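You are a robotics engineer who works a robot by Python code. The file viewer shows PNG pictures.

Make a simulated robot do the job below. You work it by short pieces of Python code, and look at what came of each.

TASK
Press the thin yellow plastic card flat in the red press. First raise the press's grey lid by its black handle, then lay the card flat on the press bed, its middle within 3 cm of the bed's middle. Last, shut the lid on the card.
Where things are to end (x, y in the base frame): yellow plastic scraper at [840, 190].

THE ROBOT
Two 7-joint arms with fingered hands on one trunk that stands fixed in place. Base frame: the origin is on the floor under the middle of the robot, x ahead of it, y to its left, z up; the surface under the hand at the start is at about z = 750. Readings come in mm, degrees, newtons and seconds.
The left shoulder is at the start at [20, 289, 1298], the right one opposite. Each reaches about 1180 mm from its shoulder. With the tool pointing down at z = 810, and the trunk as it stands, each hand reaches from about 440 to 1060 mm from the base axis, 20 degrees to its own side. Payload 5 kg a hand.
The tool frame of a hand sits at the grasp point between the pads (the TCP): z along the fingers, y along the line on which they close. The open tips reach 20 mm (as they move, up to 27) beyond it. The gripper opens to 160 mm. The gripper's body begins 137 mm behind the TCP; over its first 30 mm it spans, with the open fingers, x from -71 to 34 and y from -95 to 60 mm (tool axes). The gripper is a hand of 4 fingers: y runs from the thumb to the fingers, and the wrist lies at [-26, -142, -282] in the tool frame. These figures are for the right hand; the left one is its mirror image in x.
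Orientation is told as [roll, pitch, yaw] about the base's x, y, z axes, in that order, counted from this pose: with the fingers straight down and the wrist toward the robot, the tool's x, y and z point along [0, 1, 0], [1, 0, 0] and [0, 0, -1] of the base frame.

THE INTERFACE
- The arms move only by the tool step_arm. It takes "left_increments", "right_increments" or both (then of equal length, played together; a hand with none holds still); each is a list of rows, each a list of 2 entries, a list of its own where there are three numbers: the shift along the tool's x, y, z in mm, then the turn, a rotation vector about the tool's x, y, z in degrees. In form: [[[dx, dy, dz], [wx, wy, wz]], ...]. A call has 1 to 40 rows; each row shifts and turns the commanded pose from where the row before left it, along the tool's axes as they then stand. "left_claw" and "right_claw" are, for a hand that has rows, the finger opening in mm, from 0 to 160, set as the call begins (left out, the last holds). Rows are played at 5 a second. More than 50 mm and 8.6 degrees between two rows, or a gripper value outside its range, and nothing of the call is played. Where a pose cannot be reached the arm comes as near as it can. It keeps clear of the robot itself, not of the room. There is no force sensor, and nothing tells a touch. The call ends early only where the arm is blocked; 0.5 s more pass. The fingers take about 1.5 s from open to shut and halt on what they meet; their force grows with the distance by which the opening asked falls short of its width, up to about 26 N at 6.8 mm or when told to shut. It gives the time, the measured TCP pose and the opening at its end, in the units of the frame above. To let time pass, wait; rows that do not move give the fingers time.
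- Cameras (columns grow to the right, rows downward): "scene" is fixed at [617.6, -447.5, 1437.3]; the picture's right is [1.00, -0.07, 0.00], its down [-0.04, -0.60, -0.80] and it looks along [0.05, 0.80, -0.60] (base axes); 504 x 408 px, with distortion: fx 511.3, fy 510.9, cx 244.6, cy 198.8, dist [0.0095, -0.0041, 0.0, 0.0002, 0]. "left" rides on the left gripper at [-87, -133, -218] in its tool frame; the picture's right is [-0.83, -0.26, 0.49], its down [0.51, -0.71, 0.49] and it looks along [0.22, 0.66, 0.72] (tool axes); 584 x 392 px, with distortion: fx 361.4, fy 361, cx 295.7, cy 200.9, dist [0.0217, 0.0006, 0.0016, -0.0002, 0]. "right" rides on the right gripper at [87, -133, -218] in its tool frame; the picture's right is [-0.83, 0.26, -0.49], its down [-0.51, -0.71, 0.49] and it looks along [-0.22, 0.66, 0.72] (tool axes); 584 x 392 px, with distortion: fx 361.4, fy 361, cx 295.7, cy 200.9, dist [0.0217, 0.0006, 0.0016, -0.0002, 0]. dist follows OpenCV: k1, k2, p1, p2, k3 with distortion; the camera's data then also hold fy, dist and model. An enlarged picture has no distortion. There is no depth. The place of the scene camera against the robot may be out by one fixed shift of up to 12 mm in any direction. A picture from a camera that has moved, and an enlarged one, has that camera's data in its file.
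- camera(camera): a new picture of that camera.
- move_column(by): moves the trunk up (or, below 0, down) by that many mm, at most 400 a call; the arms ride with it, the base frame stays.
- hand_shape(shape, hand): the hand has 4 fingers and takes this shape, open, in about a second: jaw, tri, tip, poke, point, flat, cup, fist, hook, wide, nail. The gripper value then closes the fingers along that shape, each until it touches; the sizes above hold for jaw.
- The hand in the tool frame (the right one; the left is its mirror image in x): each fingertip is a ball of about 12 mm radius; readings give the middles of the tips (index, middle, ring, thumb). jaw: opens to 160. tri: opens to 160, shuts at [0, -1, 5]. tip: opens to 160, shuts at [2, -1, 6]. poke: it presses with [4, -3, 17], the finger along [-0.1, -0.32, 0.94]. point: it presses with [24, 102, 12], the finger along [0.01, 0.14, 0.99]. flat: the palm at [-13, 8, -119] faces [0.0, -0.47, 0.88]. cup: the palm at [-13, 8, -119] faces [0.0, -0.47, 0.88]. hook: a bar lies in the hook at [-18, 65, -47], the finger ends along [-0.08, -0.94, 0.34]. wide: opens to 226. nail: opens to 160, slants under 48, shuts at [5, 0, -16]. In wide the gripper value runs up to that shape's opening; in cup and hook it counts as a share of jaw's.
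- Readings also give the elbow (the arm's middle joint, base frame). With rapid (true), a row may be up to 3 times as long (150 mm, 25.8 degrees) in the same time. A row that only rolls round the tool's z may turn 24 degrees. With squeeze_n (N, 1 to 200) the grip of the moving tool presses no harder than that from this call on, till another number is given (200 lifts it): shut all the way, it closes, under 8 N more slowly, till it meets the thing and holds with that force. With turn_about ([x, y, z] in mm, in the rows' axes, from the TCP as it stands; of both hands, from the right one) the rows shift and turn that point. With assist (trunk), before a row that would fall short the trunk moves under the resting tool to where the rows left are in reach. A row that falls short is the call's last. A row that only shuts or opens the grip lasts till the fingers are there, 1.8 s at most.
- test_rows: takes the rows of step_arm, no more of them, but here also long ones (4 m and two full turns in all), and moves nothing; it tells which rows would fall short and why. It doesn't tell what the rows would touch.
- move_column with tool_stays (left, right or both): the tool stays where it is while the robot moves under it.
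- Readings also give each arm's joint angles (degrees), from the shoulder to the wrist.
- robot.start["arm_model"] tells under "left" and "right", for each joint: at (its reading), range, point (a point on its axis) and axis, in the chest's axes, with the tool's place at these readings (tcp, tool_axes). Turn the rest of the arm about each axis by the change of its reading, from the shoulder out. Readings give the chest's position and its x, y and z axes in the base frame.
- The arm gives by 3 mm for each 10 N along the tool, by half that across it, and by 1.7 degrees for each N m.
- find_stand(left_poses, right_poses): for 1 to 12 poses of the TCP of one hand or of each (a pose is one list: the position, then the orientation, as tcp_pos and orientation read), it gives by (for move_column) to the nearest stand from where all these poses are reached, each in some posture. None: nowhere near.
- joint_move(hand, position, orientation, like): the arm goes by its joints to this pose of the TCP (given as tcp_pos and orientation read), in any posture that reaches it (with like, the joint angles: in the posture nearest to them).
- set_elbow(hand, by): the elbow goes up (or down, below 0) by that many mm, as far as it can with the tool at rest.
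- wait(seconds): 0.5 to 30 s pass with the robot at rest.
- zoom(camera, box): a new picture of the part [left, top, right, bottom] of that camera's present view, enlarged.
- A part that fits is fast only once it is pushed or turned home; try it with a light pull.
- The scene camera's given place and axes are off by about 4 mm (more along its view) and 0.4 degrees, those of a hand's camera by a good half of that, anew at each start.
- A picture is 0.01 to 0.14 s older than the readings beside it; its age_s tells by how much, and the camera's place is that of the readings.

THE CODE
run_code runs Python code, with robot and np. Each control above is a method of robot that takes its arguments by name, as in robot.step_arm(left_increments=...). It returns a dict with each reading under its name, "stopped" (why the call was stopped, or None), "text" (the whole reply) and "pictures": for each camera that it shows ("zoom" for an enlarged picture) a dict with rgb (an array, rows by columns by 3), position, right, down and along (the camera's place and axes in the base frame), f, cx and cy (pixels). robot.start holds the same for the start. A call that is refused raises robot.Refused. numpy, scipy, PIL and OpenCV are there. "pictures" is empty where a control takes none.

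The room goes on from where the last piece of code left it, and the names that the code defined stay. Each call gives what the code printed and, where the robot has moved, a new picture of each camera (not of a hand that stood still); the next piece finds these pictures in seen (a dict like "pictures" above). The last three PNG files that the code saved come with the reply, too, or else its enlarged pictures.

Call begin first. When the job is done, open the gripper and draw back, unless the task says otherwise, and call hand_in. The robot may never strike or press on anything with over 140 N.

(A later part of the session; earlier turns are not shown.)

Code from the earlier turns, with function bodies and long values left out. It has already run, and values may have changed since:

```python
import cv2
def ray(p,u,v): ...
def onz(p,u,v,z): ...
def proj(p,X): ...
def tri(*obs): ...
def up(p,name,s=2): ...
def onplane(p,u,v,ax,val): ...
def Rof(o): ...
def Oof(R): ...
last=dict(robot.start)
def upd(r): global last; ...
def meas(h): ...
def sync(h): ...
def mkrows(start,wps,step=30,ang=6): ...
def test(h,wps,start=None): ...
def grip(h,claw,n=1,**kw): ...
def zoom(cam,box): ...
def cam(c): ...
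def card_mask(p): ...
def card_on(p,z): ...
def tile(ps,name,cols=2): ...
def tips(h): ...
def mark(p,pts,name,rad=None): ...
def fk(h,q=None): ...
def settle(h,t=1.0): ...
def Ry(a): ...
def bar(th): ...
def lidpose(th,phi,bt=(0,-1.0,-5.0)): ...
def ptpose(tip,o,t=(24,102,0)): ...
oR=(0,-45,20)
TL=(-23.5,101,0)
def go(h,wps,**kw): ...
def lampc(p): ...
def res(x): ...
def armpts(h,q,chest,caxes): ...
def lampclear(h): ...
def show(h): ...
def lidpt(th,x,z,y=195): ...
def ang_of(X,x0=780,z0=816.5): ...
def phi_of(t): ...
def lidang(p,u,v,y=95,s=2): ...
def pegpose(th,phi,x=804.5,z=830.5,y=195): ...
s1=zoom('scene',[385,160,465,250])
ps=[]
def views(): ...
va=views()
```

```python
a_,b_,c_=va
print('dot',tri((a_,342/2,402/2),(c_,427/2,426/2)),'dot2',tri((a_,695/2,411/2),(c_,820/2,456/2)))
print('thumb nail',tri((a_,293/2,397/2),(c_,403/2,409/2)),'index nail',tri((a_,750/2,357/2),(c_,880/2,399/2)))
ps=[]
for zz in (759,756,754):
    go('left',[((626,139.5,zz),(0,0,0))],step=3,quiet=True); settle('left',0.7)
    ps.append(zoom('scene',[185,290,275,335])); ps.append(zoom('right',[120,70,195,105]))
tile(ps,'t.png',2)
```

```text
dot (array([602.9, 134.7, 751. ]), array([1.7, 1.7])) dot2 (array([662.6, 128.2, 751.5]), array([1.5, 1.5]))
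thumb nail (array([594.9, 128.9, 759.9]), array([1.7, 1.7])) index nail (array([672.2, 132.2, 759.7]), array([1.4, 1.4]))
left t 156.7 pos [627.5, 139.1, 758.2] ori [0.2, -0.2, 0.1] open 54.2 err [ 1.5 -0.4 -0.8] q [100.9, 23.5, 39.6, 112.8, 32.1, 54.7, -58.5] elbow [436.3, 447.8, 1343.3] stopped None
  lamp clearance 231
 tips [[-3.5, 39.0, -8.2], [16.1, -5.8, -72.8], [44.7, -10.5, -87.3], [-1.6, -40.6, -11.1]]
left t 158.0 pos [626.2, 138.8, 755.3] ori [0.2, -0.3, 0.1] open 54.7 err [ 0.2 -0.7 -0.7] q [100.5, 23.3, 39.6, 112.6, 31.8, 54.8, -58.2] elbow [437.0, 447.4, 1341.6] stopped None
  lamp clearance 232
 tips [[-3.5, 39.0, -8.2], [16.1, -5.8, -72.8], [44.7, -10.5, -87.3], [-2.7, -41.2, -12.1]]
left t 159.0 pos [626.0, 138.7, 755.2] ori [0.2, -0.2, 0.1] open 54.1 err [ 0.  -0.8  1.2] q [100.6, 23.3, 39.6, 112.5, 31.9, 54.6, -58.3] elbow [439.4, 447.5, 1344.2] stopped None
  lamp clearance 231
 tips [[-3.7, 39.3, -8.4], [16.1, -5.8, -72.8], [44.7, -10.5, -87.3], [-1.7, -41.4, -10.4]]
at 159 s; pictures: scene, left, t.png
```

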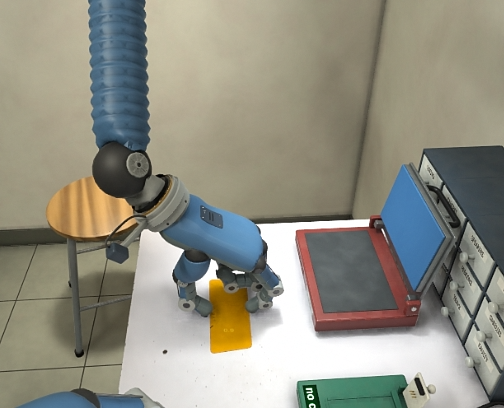

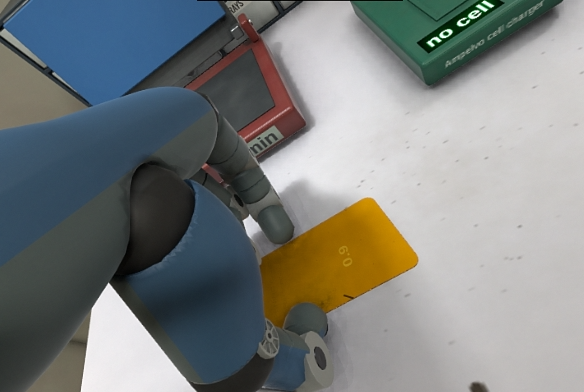

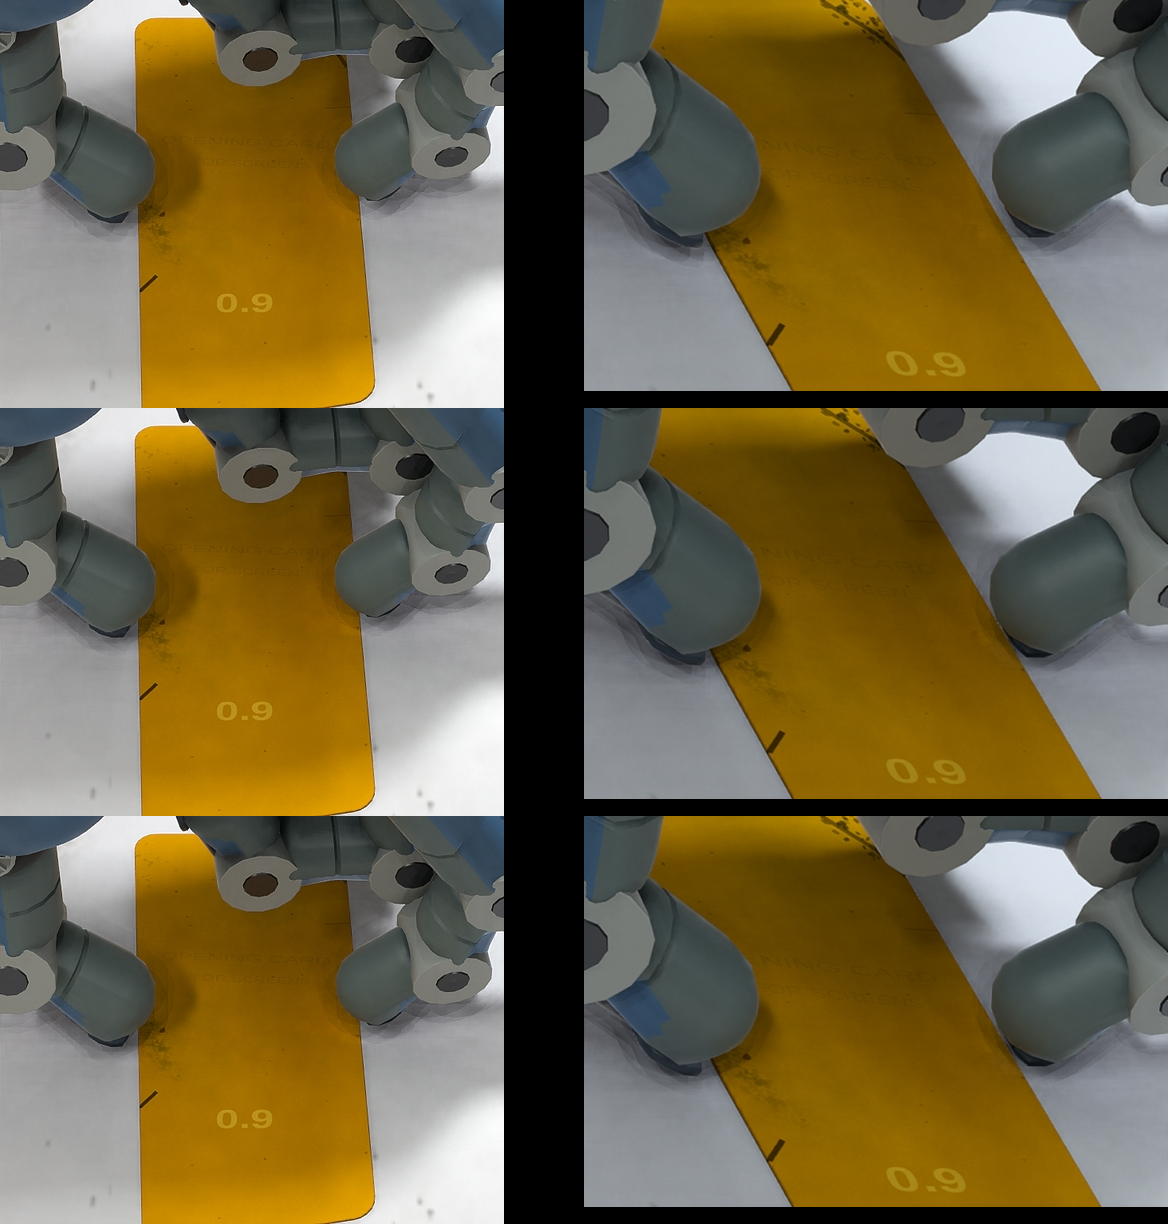

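```python
ps=[]
def snap():
    ps.append(zoom('scene',[185,290,275,335])); ps.append(zoom('right',[120,70,195,105]))
go('left',[((626,139.5,751.5),(0,0,0))],step=3,quiet=True)
go('left',[((626,139.5,750.5),(0,0,0))],claw=51,step=3,quiet=True,squeeze_n=10); settle('left',0.7); snap()
go('left',[((626,139.5,748.5),(0,0,0))],step=3,quiet=True)
go('left',[((626,139.5,747.5),(0,0,0))],claw=47.5,step=3,quiet=True); settle('left',0.7); snap()
tile(ps,'t.png',2)
```

```text
left t 161.6 pos [626.5, 138.6, 752.4] ori [0.1, -0.5, 0.0] open 52.2 err [ 0.5 -0.9  1.9] q [100.2, 23.3, 39.5, 112.3, 31.4, 54.8, -57.9] elbow [441.0, 439.5, 1337.7] stopped None
  lamp clearance 234
 tips [[-2.9, 38.1, -11.1], [16.0, -5.3, -86.2], [45.0, -8.5, -98.1], [-1.8, -41.0, -12.9]]
left t 163.5 pos [628.5, 138.3, 752.0] ori [0.2, -0.6, 0.0] open 52.2 err [ 2.5 -1.2  4.5] q [100.2, 23.2, 39.5, 112.1, 31.2, 54.7, -57.9] elbow [441.0, 439.5, 1337.7] stopped None
  lamp clearance 234
 tips [[-3.5, 37.9, -11.1], [15.7, -5.7, -84.9], [44.8, -8.7, -96.9], [-1.8, -41.0, -12.9]]
at 164 s; pictures: scene, t.png
```

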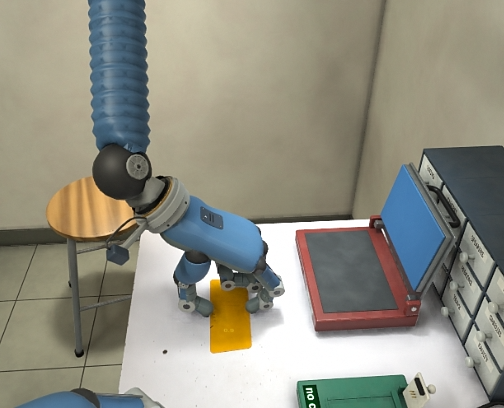

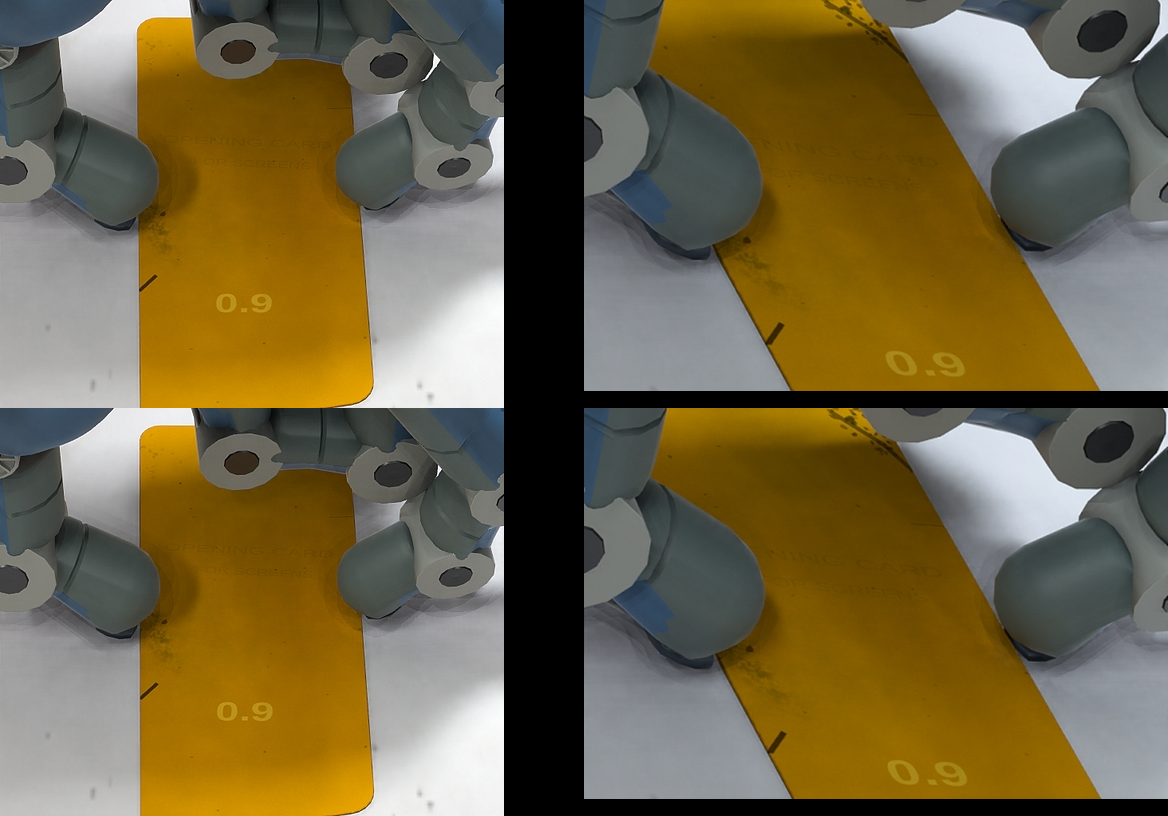

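```python
ps=[]
go('left',[((626,139.5,749.5),(0,0,0))],step=3,quiet=True)
grip('left',0,n=4,squeeze_n=8); settle('left',0.7); snap()
go('left',[((626,139.5,762),(0,0,0))],step=3,quiet=True); settle('left',0.7); snap()
tile(ps,'t.png',2)
```

```text
left t 164.9 pos [628.5, 138.4, 752.0] ori [0.1, -0.6, 0.0] open 52.2 err [ 2.5 -1.1  2.5] q [100.2, 23.3, 39.5, 112.2, 31.1, 54.6, -57.9] elbow [441.0, 439.5, 1337.7] stopped None
  lamp clearance 234
 tips [[-3.0, 38.4, -11.0], [15.7, -5.7, -84.9], [44.8, -8.7, -96.9], [-1.8, -41.0, -12.9]]
left t 165.6 pos [628.4, 138.4, 752.0] ori [0.1, -0.6, 0.0] open 52.2 err [ 2.4 -1.1  2.5] q [100.2, 23.3, 39.5, 112.2, 31.1, 54.6, -57.9] elbow [439.6, 442.9, 1339.4] stopped None
  lamp clearance 234
 tips [[-3.0, 38.4, -11.0], [15.7, -5.7, -84.9], [44.8, -8.7, -96.9], [-1.8, -41.0, -12.9]]
left t 168.2 pos [627.3, 139.9, 761.1] ori [0.2, -0.2, 0.0] open 11.1 err [ 1.3  0.4 -0.9] q [101.5, 23.3, 39.3, 113.0, 32.4, 54.5, -58.3] elbow [434.9, 449.5, 1348.5] stopped None
  lamp clearance 227
 tips [[-6.4, 16.8, -14.7], [15.9, -6.0, -73.7], [44.6, -11.6, -87.1], [-2.9, -20.9, -17.6]]
at 168 s; pictures: scene, left, t.png
```

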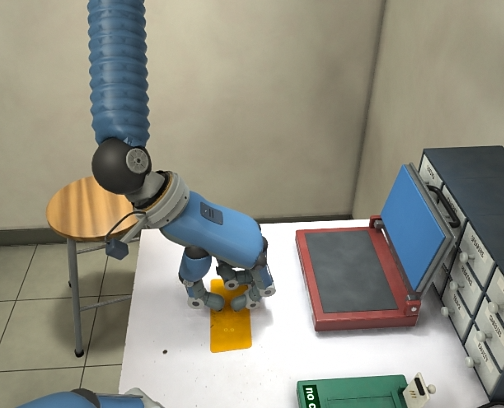

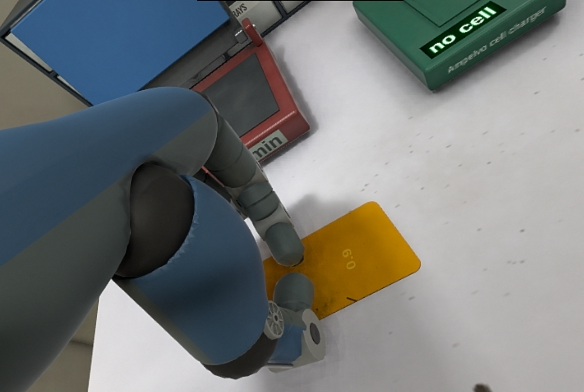

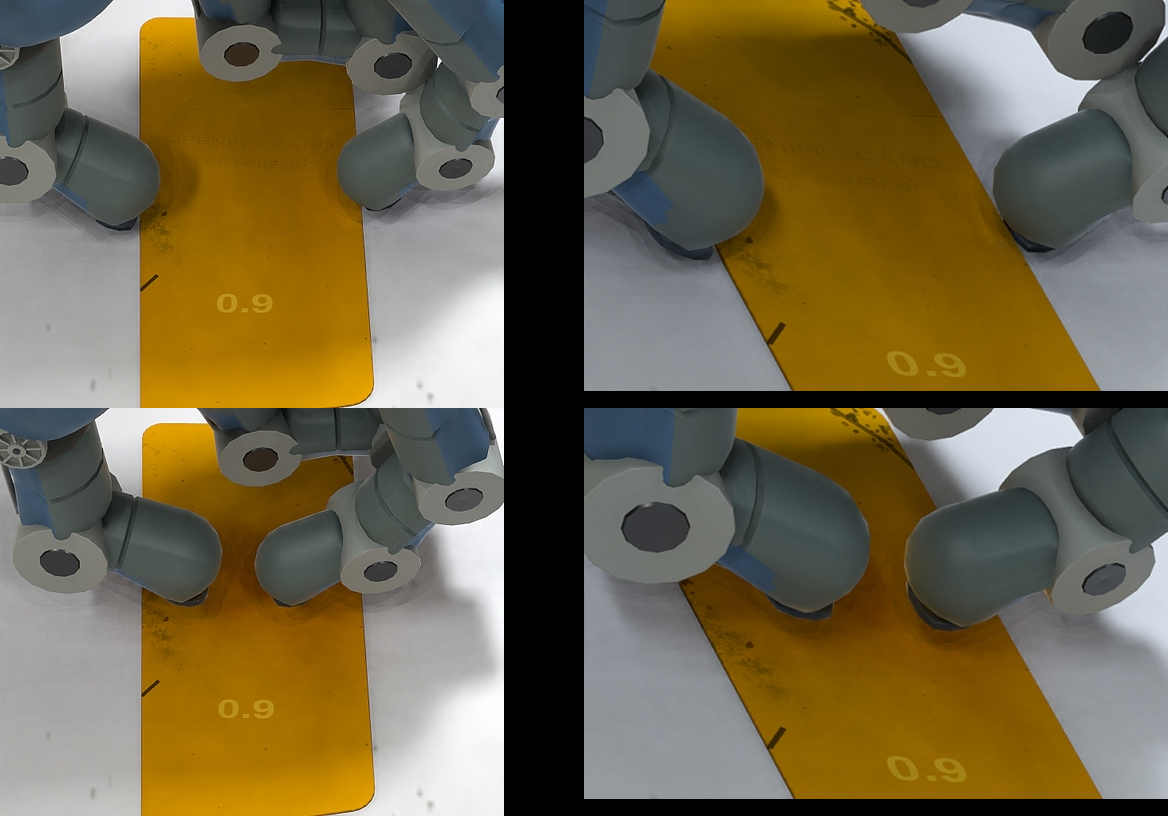

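```python
go('left',[((600,135,830),(0,0,0))],step=20)
upd(robot.hand_shape(shape='tri',hand='left'))
grip('left',110,n=2,squeeze_n=20); settle('left',0.6)
ft=np.array(last['left_fingertips']); FM=(ft[0]+ft[1])/2; print(FM)
oD=(0,7,0)
zc=zoom('scene',[170,260,290,370]); print(card_on(zc,751)[:3])
go('left',[ptpose((630.5,125,780),oD,FM)],step=15); settle('left',0.7); print(tips('left'))
a_=zoom('scene',[150,255,280,365]); up(a_,'a.png')
```

```text
left t 169.9 pos [600.5, 133.8, 830.1] ori [0.2, -0.3, 0.1] open 0.0 err [ 0.5 -1.2  0.1] q [108.4, 24.7, 40.2, 121.1, 36.9, 57.5, -58.6] elbow [422.6, 456.9, 1406.5] stopped None
  lamp clearance 215
left t 172.7 pos [600.7, 134.2, 830.6] ori [0.2, -0.2, 0.1] open 111.7 err [ 0.7 -0.8  0.6] q [108.5, 24.7, 40.2, 121.0, 37.0, 57.4, -58.7] elbow [420.2, 452.5, 1405.2] stopped None
  lamp clearance 214
 tips [[-14.7, 66.8, 6.3], [15.6, 66.2, 6.6], [44.9, -11.1, -86.7], [0.6, -69.0, 5.7]]
left t 173.3 pos [600.7, 134.2, 830.5] ori [0.2, -0.2, 0.1] open 111.9 err [ 0.7 -0.8  0.5] q [108.5, 24.7, 40.2, 121.1, 37.0, 57.4, -58.7] elbow [420.2, 452.5, 1405.2] stopped None
  lamp clearance 214
 tips [[-14.7, 66.8, 6.3], [16.2, 66.8, 6.5], [44.9, -11.1, -86.7], [0.6, -69.0, 5.7]]
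[ 0.8 66.8  6.4]
(array([631. , 135.3]), array([160.8,  67.6]), 89.28086853027344)
left t 174.6 pos [565.4, 124.7, 793.3] ori [0.5, 6.7, 0.1] open 111.9 err [ 0.4  0.5 -1.2] q [105.6, 22.6, 40.3, 118.9, 42.9, 54.5, -61.3] elbow [432.5, 442.2, 1389.3] stopped None
  lamp clearance 211
left t 175.3 pos [565.1, 124.2, 793.4] ori [0.4, 6.7, 0.1] open 111.9 err [ 0.1 -0.  -1.1] q [105.6, 22.7, 40.4, 118.9, 42.8, 54.5, -61.2] elbow [432.5, 442.2, 1389.3] stopped None
  lamp clearance 211
 tips [[-14.7, 66.8, 6.3], [16.2, 66.8, 6.5], [44.9, -11.1, -86.7], [0.6, -69.0, 5.7]]
[[630.7 109.7 779.2]
 [630.7 140.6 779.3]
 [564.2 168.5 881.1]
 [495.9 124.7 795.8]]
at 175 s; pictures: scene, left, a.png
```

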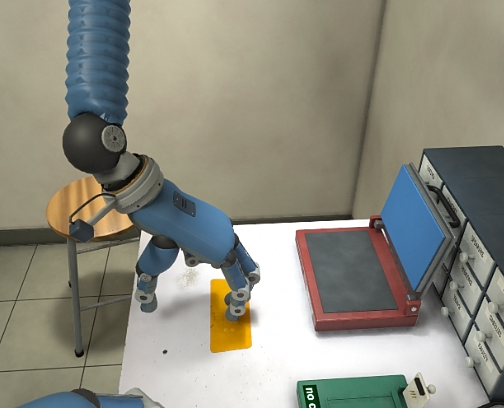

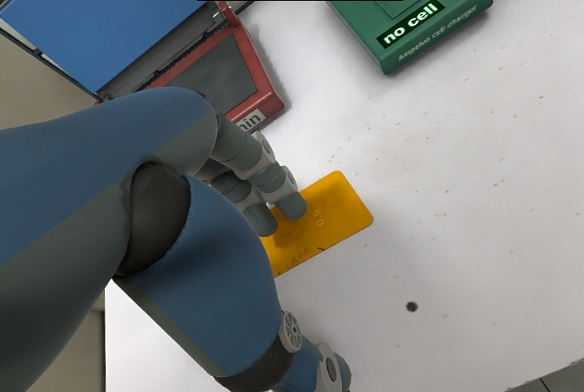

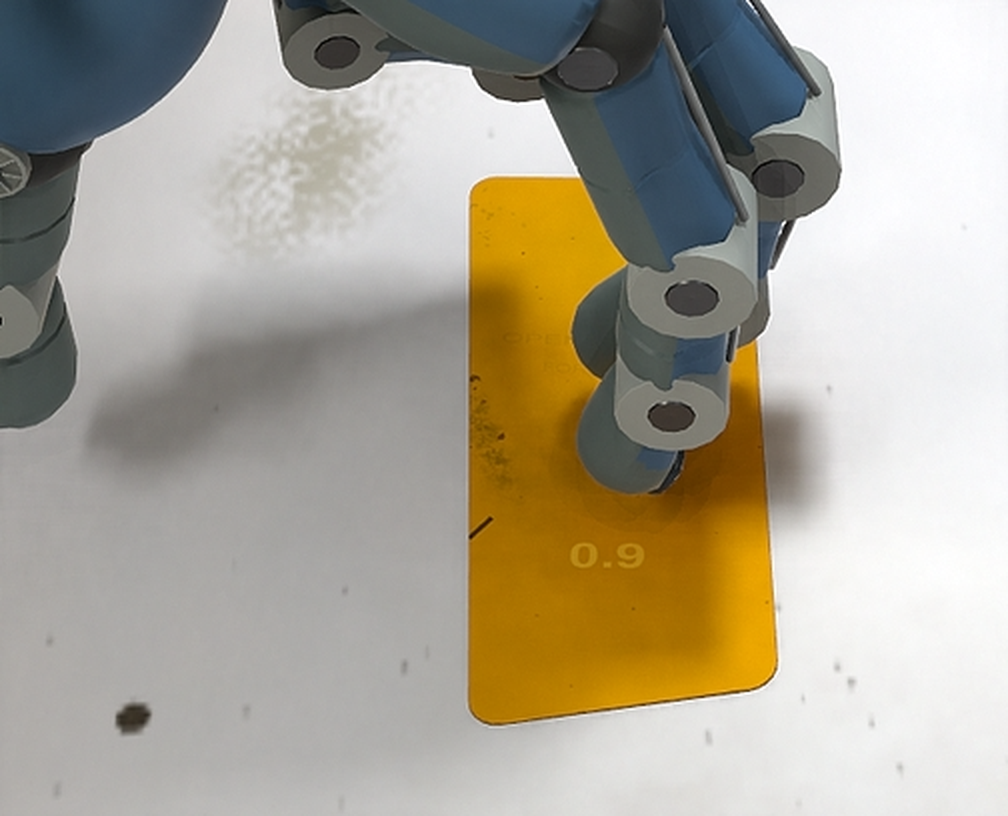

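```python
go('left',[ptpose((600,125,800),(0,3,0),FM)],step=15)
grip('left',160,n=3); settle('left',0.6)
ft=np.array(last['left_fingertips']); FM=(ft[0]+ft[1])/2; print(FM)
oD=(-(0.0),3,0)
tilt=np.degrees(np.arctan2(ft[1][2]-ft[0][2],ft[1][0]-ft[0][0])); print('tilt',tilt)
oD=(tilt*0.8,3,0)
go('left',[ptpose((630,125,775),oD,FM)],step=15); settle('left',0.7); print(tips('left'))
ps=[]
for zz in (765,762,760):
    go('left',[ptpose((630,125,zz),oD,FM)],step=3,quiet=True); settle('left',0.7); print(tips('left')[:2])
    ps.append(zoom('scene',[195,285,275,355]))
go('left',[ptpose((630,155,760),oD,FM)],step=5,quiet=True); settle('left',0.7); print(tips('left')[:2])
ps.append(zoom('scene',[170,250,290,360]))
tile(ps,'t.png',2)
```

```text
left t 176.4 pos [535.4, 124.0, 808.8] ori [0.1, 3.0, 0.2] open 112.0 err [ 1.8 -0.2 -1.1] q [105.8, 23.5, 40.5, 126.4, 36.1, 61.9, -54.3] elbow [428.3, 447.0, 1391.5] stopped None
  lamp clearance 227
left t 182.0 pos [535.1, 123.9, 809.0] ori [0.1, 3.0, 0.2] open 151.3 err [ 1.5 -0.3 -0.9] q [105.9, 23.5, 40.5, 126.3, 36.4, 61.7, -54.4] elbow [428.3, 447.2, 1389.1] stopped None
  lamp clearance 226
 tips [[-15.2, 85.8, 6.3], [15.3, 92.5, 5.9], [44.9, -11.1, -86.7], [-0.1, -93.1, 4.3]]
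left t 182.9 pos [535.1, 123.9, 809.0] ori [0.1, 3.0, 0.2] open 151.3 err [ 1.5 -0.3 -0.9] q [105.9, 23.5, 40.5, 126.3, 36.4, 61.7, -54.4] elbow [428.3, 447.2, 1389.1] stopped None
  lamp clearance 226
 tips [[-15.2, 85.8, 6.3], [15.3, 92.5, 5.9], [44.9, -11.1, -86.7], [-0.1, -93.1, 4.3]]
[ 0.1 89.2  6.1]
tilt -0.7513769830242879
left t 184.0 pos [541.7, 123.6, 784.4] ori [-0.4, 3.0, 0.1] open 151.3 err [ 0.4 -1.4 -1.4] q [103.3, 23.1, 39.6, 123.8, 33.6, 60.6, -53.5] elbow [434.1, 443.1, 1371.4] stopped None
  lamp clearance 232
left t 184.9 pos [541.5, 123.7, 784.4] ori [-0.5, 2.7, 0.0] open 151.3 err [ 0.2 -1.3 -1.4] q [103.2, 23.1, 39.6, 123.9, 33.3, 60.8, -53.3] elbow [434.6, 442.4, 1368.6] stopped None
  lamp clearance 232
 tips [[-15.2, 85.8, 6.3], [15.3, 92.5, 5.9], [44.9, -11.1, -86.7], [-0.1, -93.1, 4.3]]
[[626.9 108.4 774.2]
 [633.6 138.9 774. ]
 [534.5 169.4 871.1]
 [448.3 123.6 784.5]]
left t 187.4 pos [541.5, 123.9, 775.6] ori [-0.3, 2.5, 0.0] open 151.3 err [ 0.2 -1.1 -0.2] q [101.9, 23.3, 39.8, 123.3, 32.3, 61.3, -53.3] elbow [435.9, 445.6, 1358.0] stopped None
  lamp clearance 236
 tips [[-15.2, 85.8, 6.3], [15.3, 92.5, 5.9], [44.9, -11.1, -86.7], [-0.1, -93.1, 4.3]]
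[[626.9 108.7 765.6]
 [633.7 139.2 765.6]]
left t 189.7 pos [542.9, 124.8, 775.2] ori [-0.2, 1.9, 0.0] open 152.1 err [ 1.6 -0.2  2.4] q [101.6, 23.1, 39.7, 123.3, 31.4, 61.9, -52.8] elbow [437.6, 443.4, 1354.8] stopped None
  lamp clearance 237
 tips [[-15.2, 85.8, 6.3], [14.9, 93.2, 7.1], [44.9, -11.1, -86.7], [-0.1, -93.1, 4.3]]
[[628.4 109.6 766.1]
 [635.8 139.7 765. ]]
left t 192.0 pos [544.8, 125.0, 773.3] ori [-0.1, 1.4, 0.1] open 152.1 err [ 3.5 -0.   2.5] q [101.3, 23.0, 39.7, 123.3, 30.8, 62.4, -52.5] elbow [436.7, 445.7, 1355.5] stopped None
  lamp clearance 238
 tips [[-15.2, 85.8, 6.3], [15.5, 92.2, 5.8], [44.9, -11.1, -86.7], [-0.1, -93.1, 4.3]]
[[630.4 109.9 764.9]
 [636.8 140.7 765.2]]
left t 195.4 pos [543.6, 153.2, 773.6] ori [-0.2, 1.4, -0.1] open 151.8 err [ 2.3 -1.8  2.8] q [102.5, 26.3, 37.3, 124.5, 28.2, 60.6, -53.0] elbow [425.9, 469.2, 1362.5] stopped None
  lamp clearance 254
 tips [[-15.2, 85.8, 6.3], [15.3, 92.4, 6.1], [44.9, -11.1, -86.7], [-0.1, -93.1, 4.3]]
[[629.2 137.8 765.3]
 [635.8 168.3 765.2]]
at 196 s; pictures: scene, left, t.png
```

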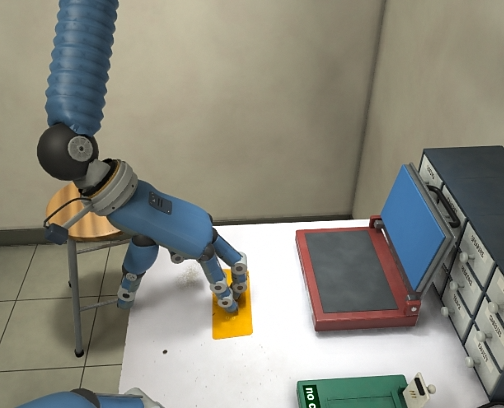

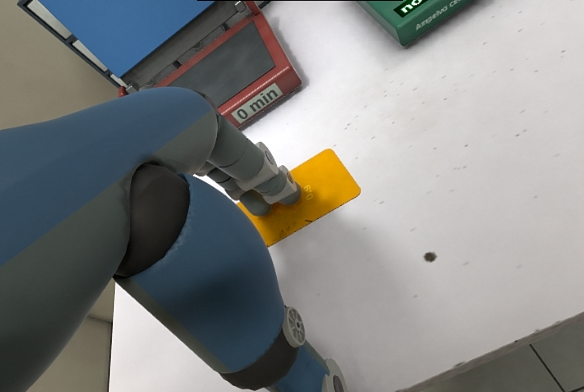

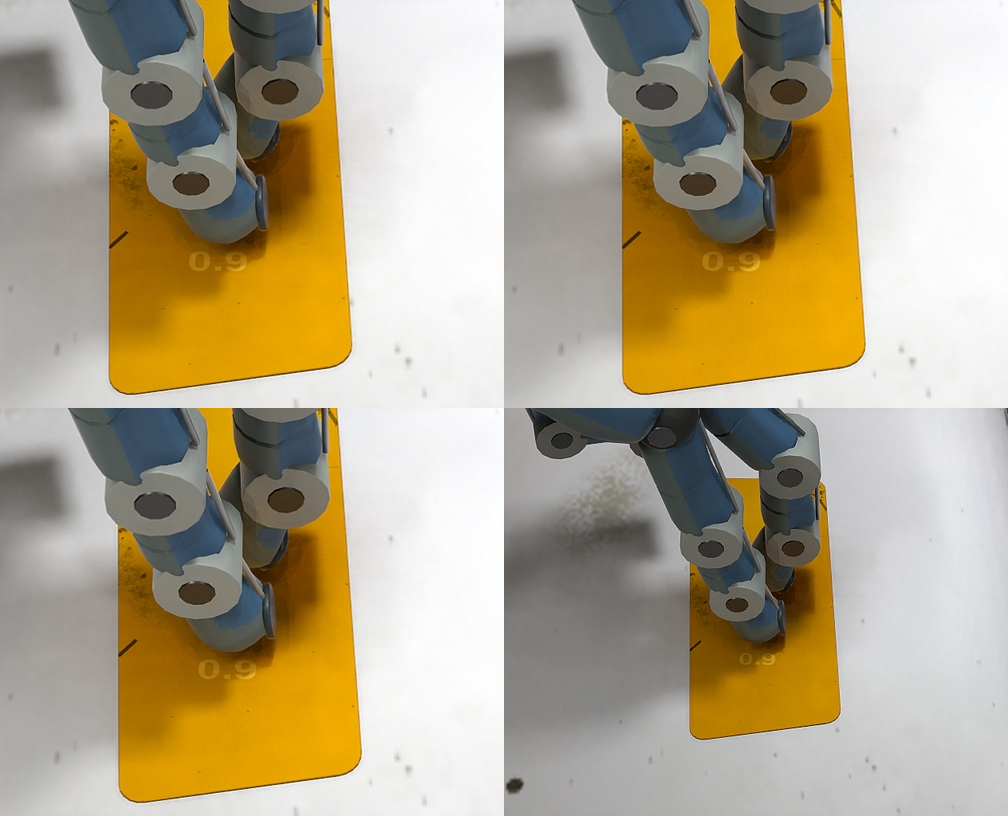

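```python
go('left',[ptpose((630,165,761.5),oD,FM),ptpose((630,290,761.5),oD,FM)],step=8,quiet=True); settle('left',0.7); print(tips('left')[:2])
a_=zoom('scene',[170,195,290,305]); up(a_,'a.png')
b_=zoom('left',[80,120,400,360]); up(b_,'b.png')
```

```text
left t 203.3 pos [545.3, 289.8, 774.0] ori [-0.4, 1.9, -0.1] open 151.8 err [ 4.  -0.2  1.7] q [108.9, 42.7, 26.9, 126.2, 19.7, 50.2, -59.9] elbow [351.2, 583.1, 1376.1] stopped None
  lamp clearance 346
 tips [[-15.0, 85.1, 6.8], [14.7, 92.4, 6.4], [44.9, -11.1, -86.7], [-0.1, -93.1, 4.3]]
[[630.1 274.6 764.5]
 [637.5 304.3 764.4]]
at 205 s; pictures: scene, left, a.png, b.png
```

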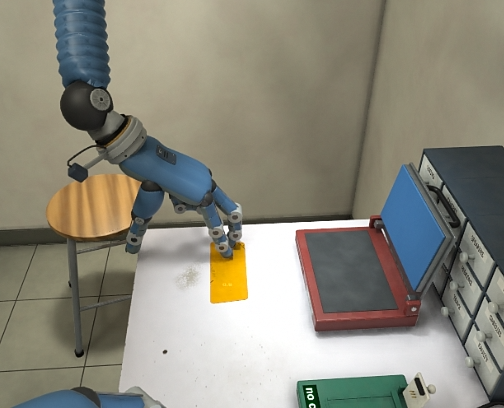

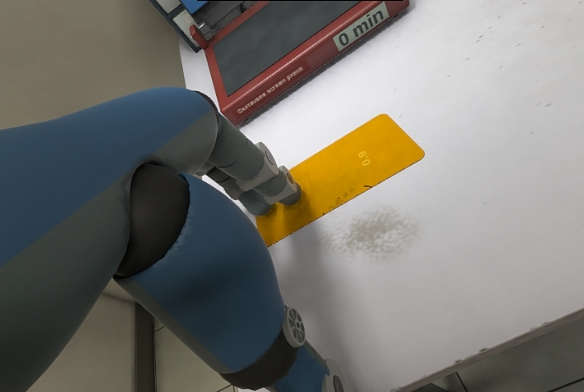

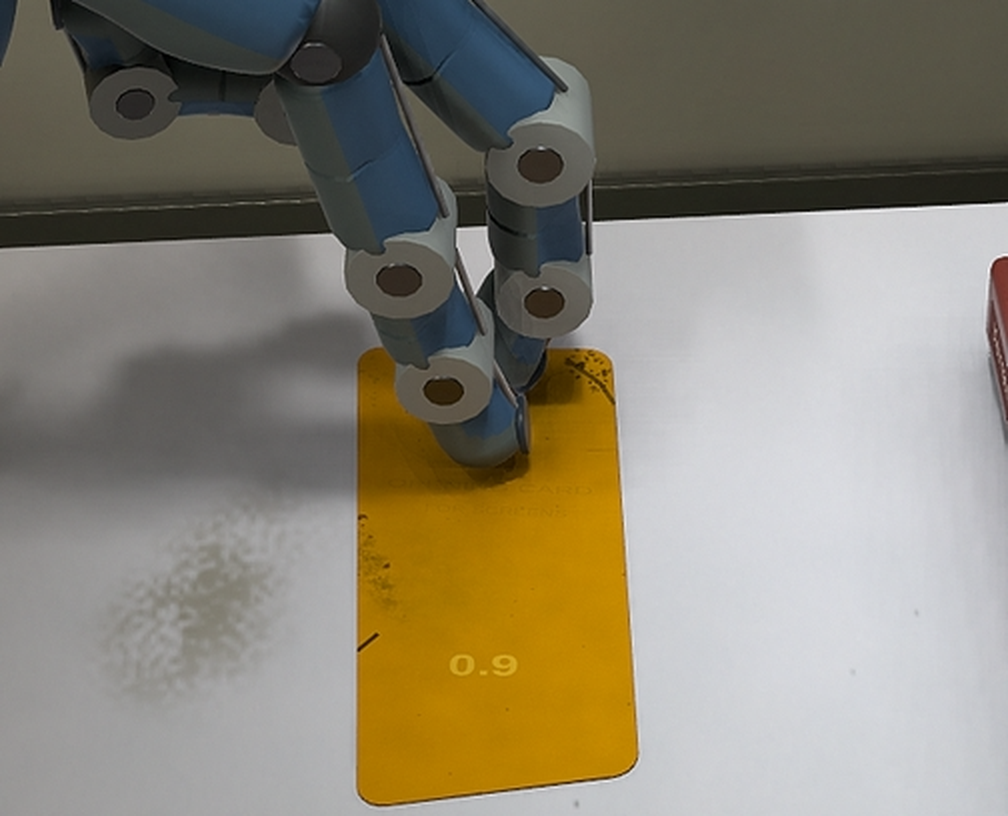

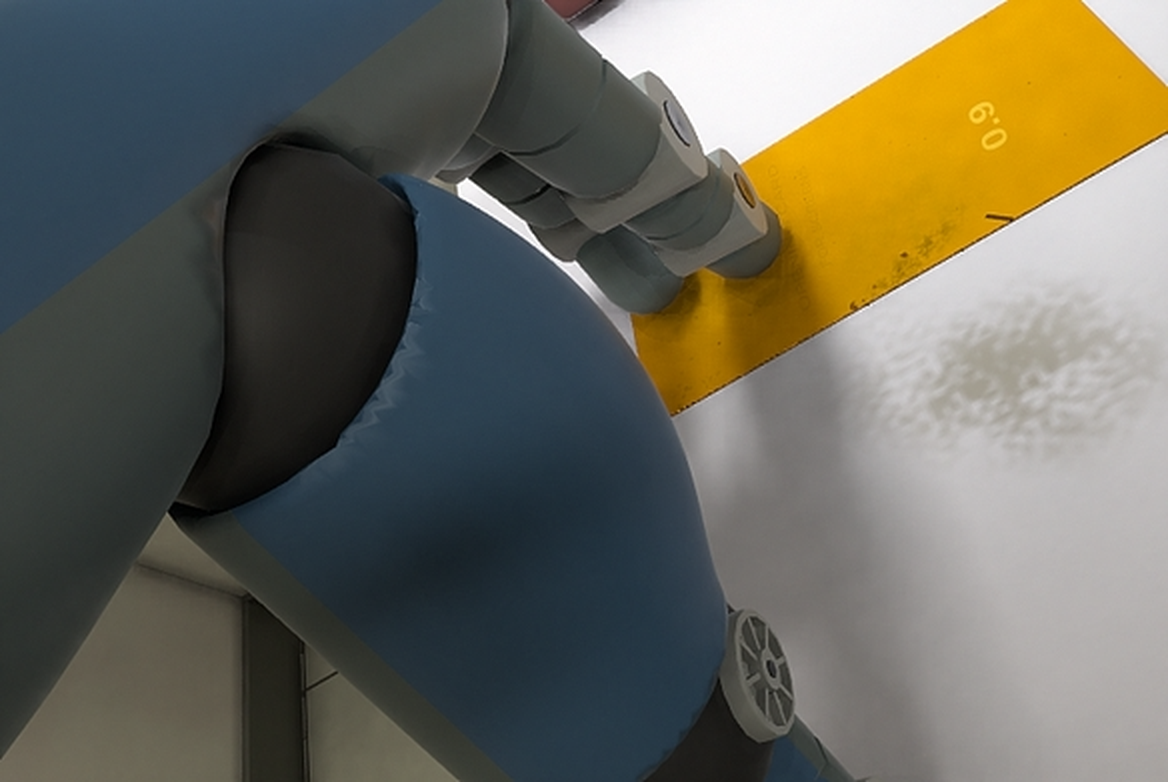

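```python
go('left',[ptpose((630,290,780),oD,FM)],step=8,quiet=True)
oD2=(-0.6,1.5,0)
go('left',[ptpose((629,195,780),oD2,FM)],step=25,quiet=True); settle('left',0.5)
a_=zoom('scene',[170,195,290,305])
print('edge',onz(a_,50,122,750),onz(a_,450,104,750))
def card_y():
    p=zoom('scene',[170,195,290,310]); P=card_on(p,751)[3]
    hsv=cv2.cvtColor(p['rgb'],cv2.COLOR_RGB2HSV)
    m=((hsv[...,0]>12)&(hsv[...,0]<32)&(hsv[...,1]>190)&(hsv[...,2]>70))
    m=cv2.morphologyEx(m.astype(np.uint8),cv2.MORPH_OPEN,np.ones((3,3),np.uint8))
    vs,us=np.nonzero(m); o=np.array(p['position'])
    d=np.array(p['along'])[None]+((us-p['cx'])/p['f'])[:,None]*p['right']+((vs-p['cy'])/p['f'])[:,None]*p['down']
    X=o+d*((751-o[2])/d[:,2])[:,None]
    r=cv2.minAreaRect(X[:,:2].astype(np.float32))
    print('card x %.1f..%.1f y %.1f..%.1f'%(X[:,0].min(),X[:,0].max(),X[:,1].min(),X[:,1].max()),'rect',np.array(r[0]),np.array(r[1]),round(r[2],1)); return p
card_y()
go('left',[ptpose((629,195,768),oD2,FM),ptpose((629,195,761),oD2,FM)],step=6,quiet=True)
ps=[]
for yy in (225,255):
    go('left',[ptpose((629,yy,761),oD2,FM)],step=5,quiet=True); settle('left',0.5); print(tips('left')[[0,1,3]]); ps.append(card_y())
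tile(ps,'t.png')
```

```text
left t 210.6 pos [541.7, 193.6, 788.6] ori [-0.2, 1.5, -0.2] open 151.0 err [ 1.7 -1.4  0.2] q [105.4, 31.8, 34.6, 127.1, 26.2, 58.4, -55.1] elbow [403.6, 506.6, 1376.4] stopped None
  lamp clearance 278
 tips [[-15.0, 85.1, 6.8], [16.0, 91.6, 6.0], [44.9, -11.1, -86.7], [-0.1, -93.1, 4.3]]
edge [528.2 367.  750. ] [752.7 367.9 750. ]
card x 597.3..665.5 y 157.5..317.2 rect [631.5 237. ] [159.9  67. ] 89.0
left t 215.8 pos [542.0, 224.3, 772.4] ori [-0.3, 0.6, 0.0] open 151.9 err [ 2.  -0.7  3. ] q [104.8, 35.4, 32.2, 127.0, 21.4, 57.5, -55.1] elbow [389.5, 532.7, 1363.6] stopped None
  lamp clearance 307
 tips [[-15.0, 85.1, 6.8], [16.2, 92.4, 5.6], [44.9, -11.1, -86.7], [-0.1, -93.1, 4.3]]
[[627.  209.3 764.8]
 [634.3 240.5 765.7]
 [448.9 224.2 769.1]]
card x 598.8..666.1 y 179.1..338.8 rect [632.5 258.7] [159.7  66.9] 89.5
left t 218.9 pos [542.7, 254.9, 772.5] ori [-0.1, 0.5, 0.0] open 151.8 err [ 2.7 -0.1  3.1] q [106.4, 38.8, 29.5, 127.3, 19.1, 55.2, -56.2] elbow [373.9, 557.4, 1368.9] stopped None
  lamp clearance 328
 tips [[-15.0, 85.1, 6.8], [15.6, 91.9, 6.7], [44.9, -11.1, -86.7], [-0.1, -93.1, 4.3]]
[[627.7 239.9 765. ]
 [634.5 270.5 765. ]
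 [449.6 254.8 769. ]]
card x 598.7..666.0 y 202.1..361.6 rect [632.1 282. ] [ 67.  159.4] 0.3
at 220 s; pictures: scene, left, t.png
```

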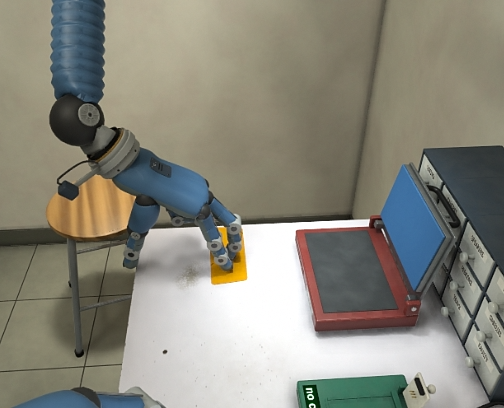

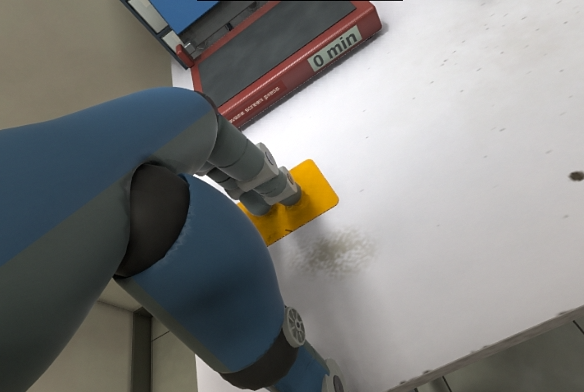

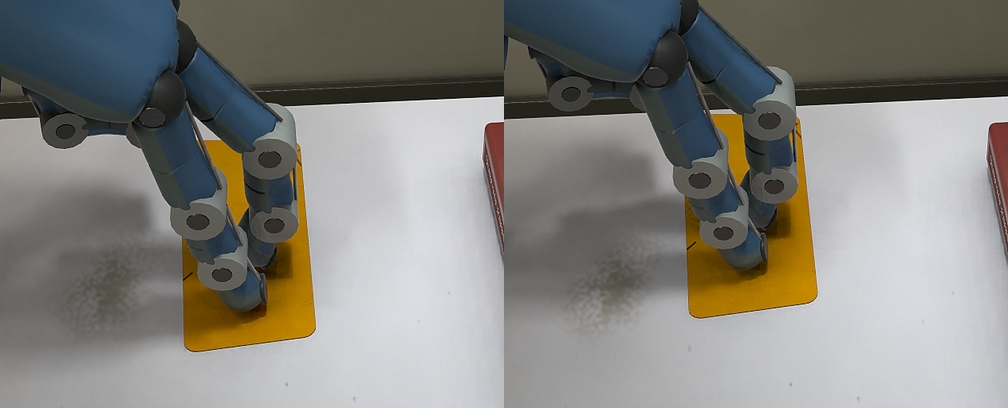

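```python
ps=[]
for yy in (285,310,328):
    go('left',[ptpose((629,yy,761),oD2,FM)],step=5,quiet=True); upd(robot.wait(seconds=0.5)); print(tips('left')[[0,1]]); ps.append(card_y())
tile(ps,'t.png',3)
```

```text
[[627.5 269.1 764.9]
 [634.3 299.7 766.1]]
card x 598.8..666.7 y 221.1..380.3 rect [632.6 300.9] [ 67. 159.] 0.7
[[628.7 295.2 766.1]
 [634.8 326.4 766.5]]
card x 598.0..666.1 y 233.0..392.3 rect [632.  312.7] [ 67.7 159.3] 0.2
[[628.1 311.9 764.7]
 [635.6 343.  764.6]]
card x 598.8..666.7 y 249.3..408.5 rect [633.2 329.1] [ 67.9 159. ] 0.7
at 231 s; pictures: scene, left, t.png
```

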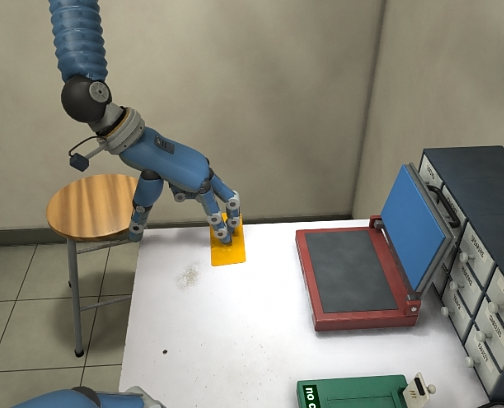

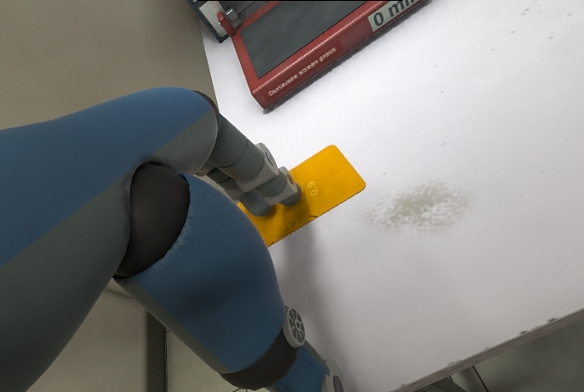

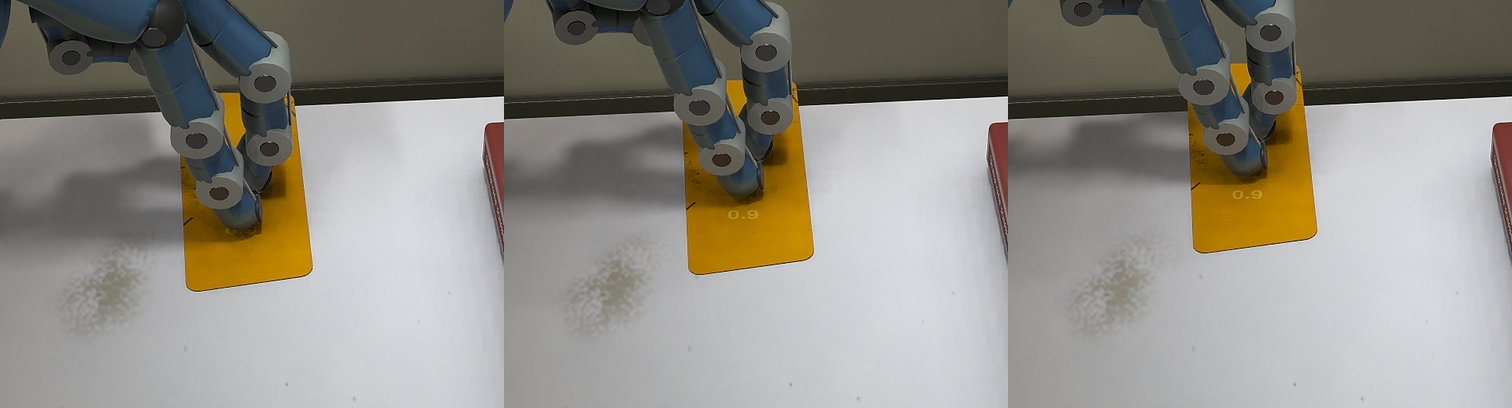

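```python
go('left',[ptpose((629,328,768),oD2,FM),ptpose((629,328,778),oD2,FM),ptpose((629,290,778),oD2,FM),ptpose((629,290,768),oD2,FM),ptpose((629,290,761),oD2,FM)],step=6,quiet=True)
ps=[card_y()]
go('left',[ptpose((629,309,761),oD2,FM)],step=4,quiet=True); upd(robot.wait(seconds=0.5)); print(tips('left')[[0,1]]); ps.append(card_y())
tile(ps,'t.png',2)
```

```text
card x 599.6..667.1 y 249.2..408.8 rect [633.3 329. ] [ 67.5 159.6] 0.0
[[634.3 292.  765.7]
 [636.1 323.8 764.9]]
card x 601.9..669.4 y 267.4..426.3 rect [635.6 346.9] [ 67.5 159. ] 0.0
at 241 s; pictures: scene, left, t.png
```

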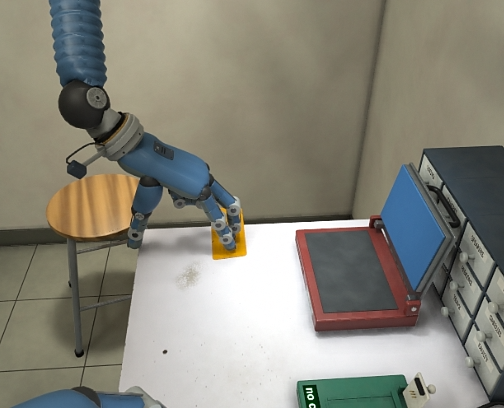

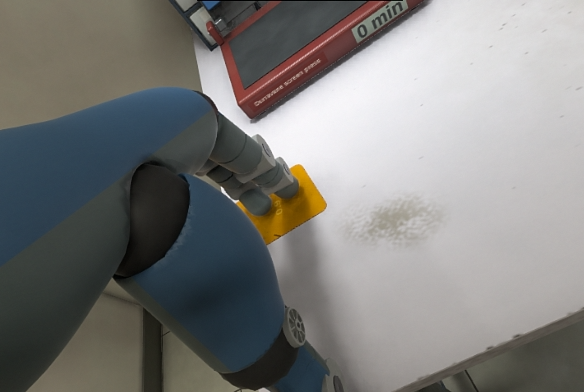

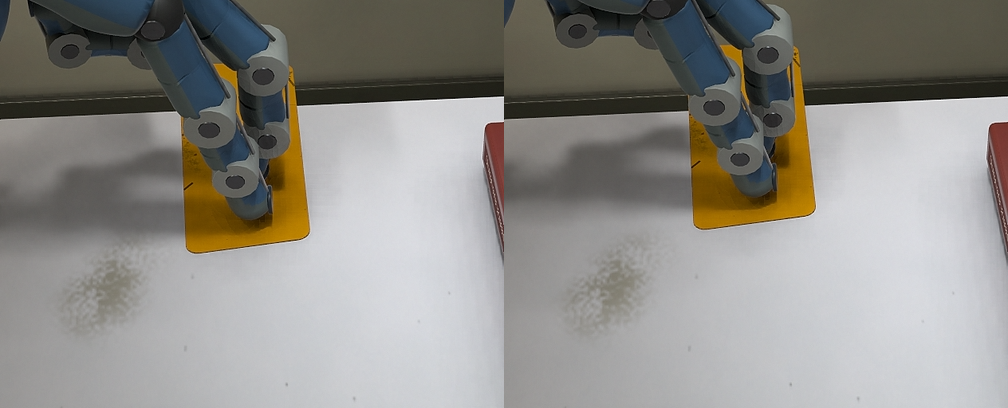

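```python
go('left',[ptpose((629,309,768),oD2,FM)],step=2,quiet=True)
go('left',[ptpose((629,309,800),oD2,FM)],step=10,quiet=True)
card_y()
grip('left',86,n=2)
go('left',[((635,400,800),(0,0,0))],step=20); settle('left',0.7); print(tips('left'))
a_=zoom('scene',[175,165,285,265]); up(a_,'a.png')
b_=zoom('left',[200,130,500,392]); up(b_,'b.png')
```

```text
card x 600.0..668.3 y 267.5..421.5 rect [634.6 344.5] [ 68.3 153.2] 0.8
left t 248.7 pos [542.2, 308.3, 809.0] ori [-0.3, 1.2, 0.1] open 84.8 err [ 2.2 -0.7  0.6] q [115.3, 45.7, 23.6, 129.2, 21.0, 48.8, -62.2] elbow [323.5, 599.3, 1408.2] stopped None
  lamp clearance 348
 tips [[-14.0, 55.0, 5.2], [15.0, 55.3, 5.9], [44.9, -11.1, -86.7], [1.0, -55.8, 5.1]]
left t 250.9 pos [636.7, 399.9, 800.3] ori [0.0, 0.1, 0.1] open 85.2 err [ 1.7 -0.1  0.3] q [117.4, 47.7, 19.6, 113.4, 23.3, 32.5, -69.5] elbow [310.1, 612.4, 1413.6] stopped None
  lamp clearance 347
left t 251.6 pos [636.7, 400.0, 800.3] ori [0.0, 0.0, 0.1] open 85.2 err [1.7 0.  0.3] q [117.4, 47.8, 19.7, 113.4, 23.1, 32.5, -69.4] elbow [307.4, 614.4, 1411.4] stopped None
  lamp clearance 347
 tips [[-14.0, 55.0, 5.2], [15.0, 55.3, 5.9], [44.2, -11.0, -86.6], [0.0, -57.5, 5.3]]
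[[691.7 386.1 795.1]
 [692.  415.1 794.4]
 [625.6 444.2 886.9]
 [579.2 399.9 795. ]]
at 252 s; pictures: scene, left, a.png, b.png
```

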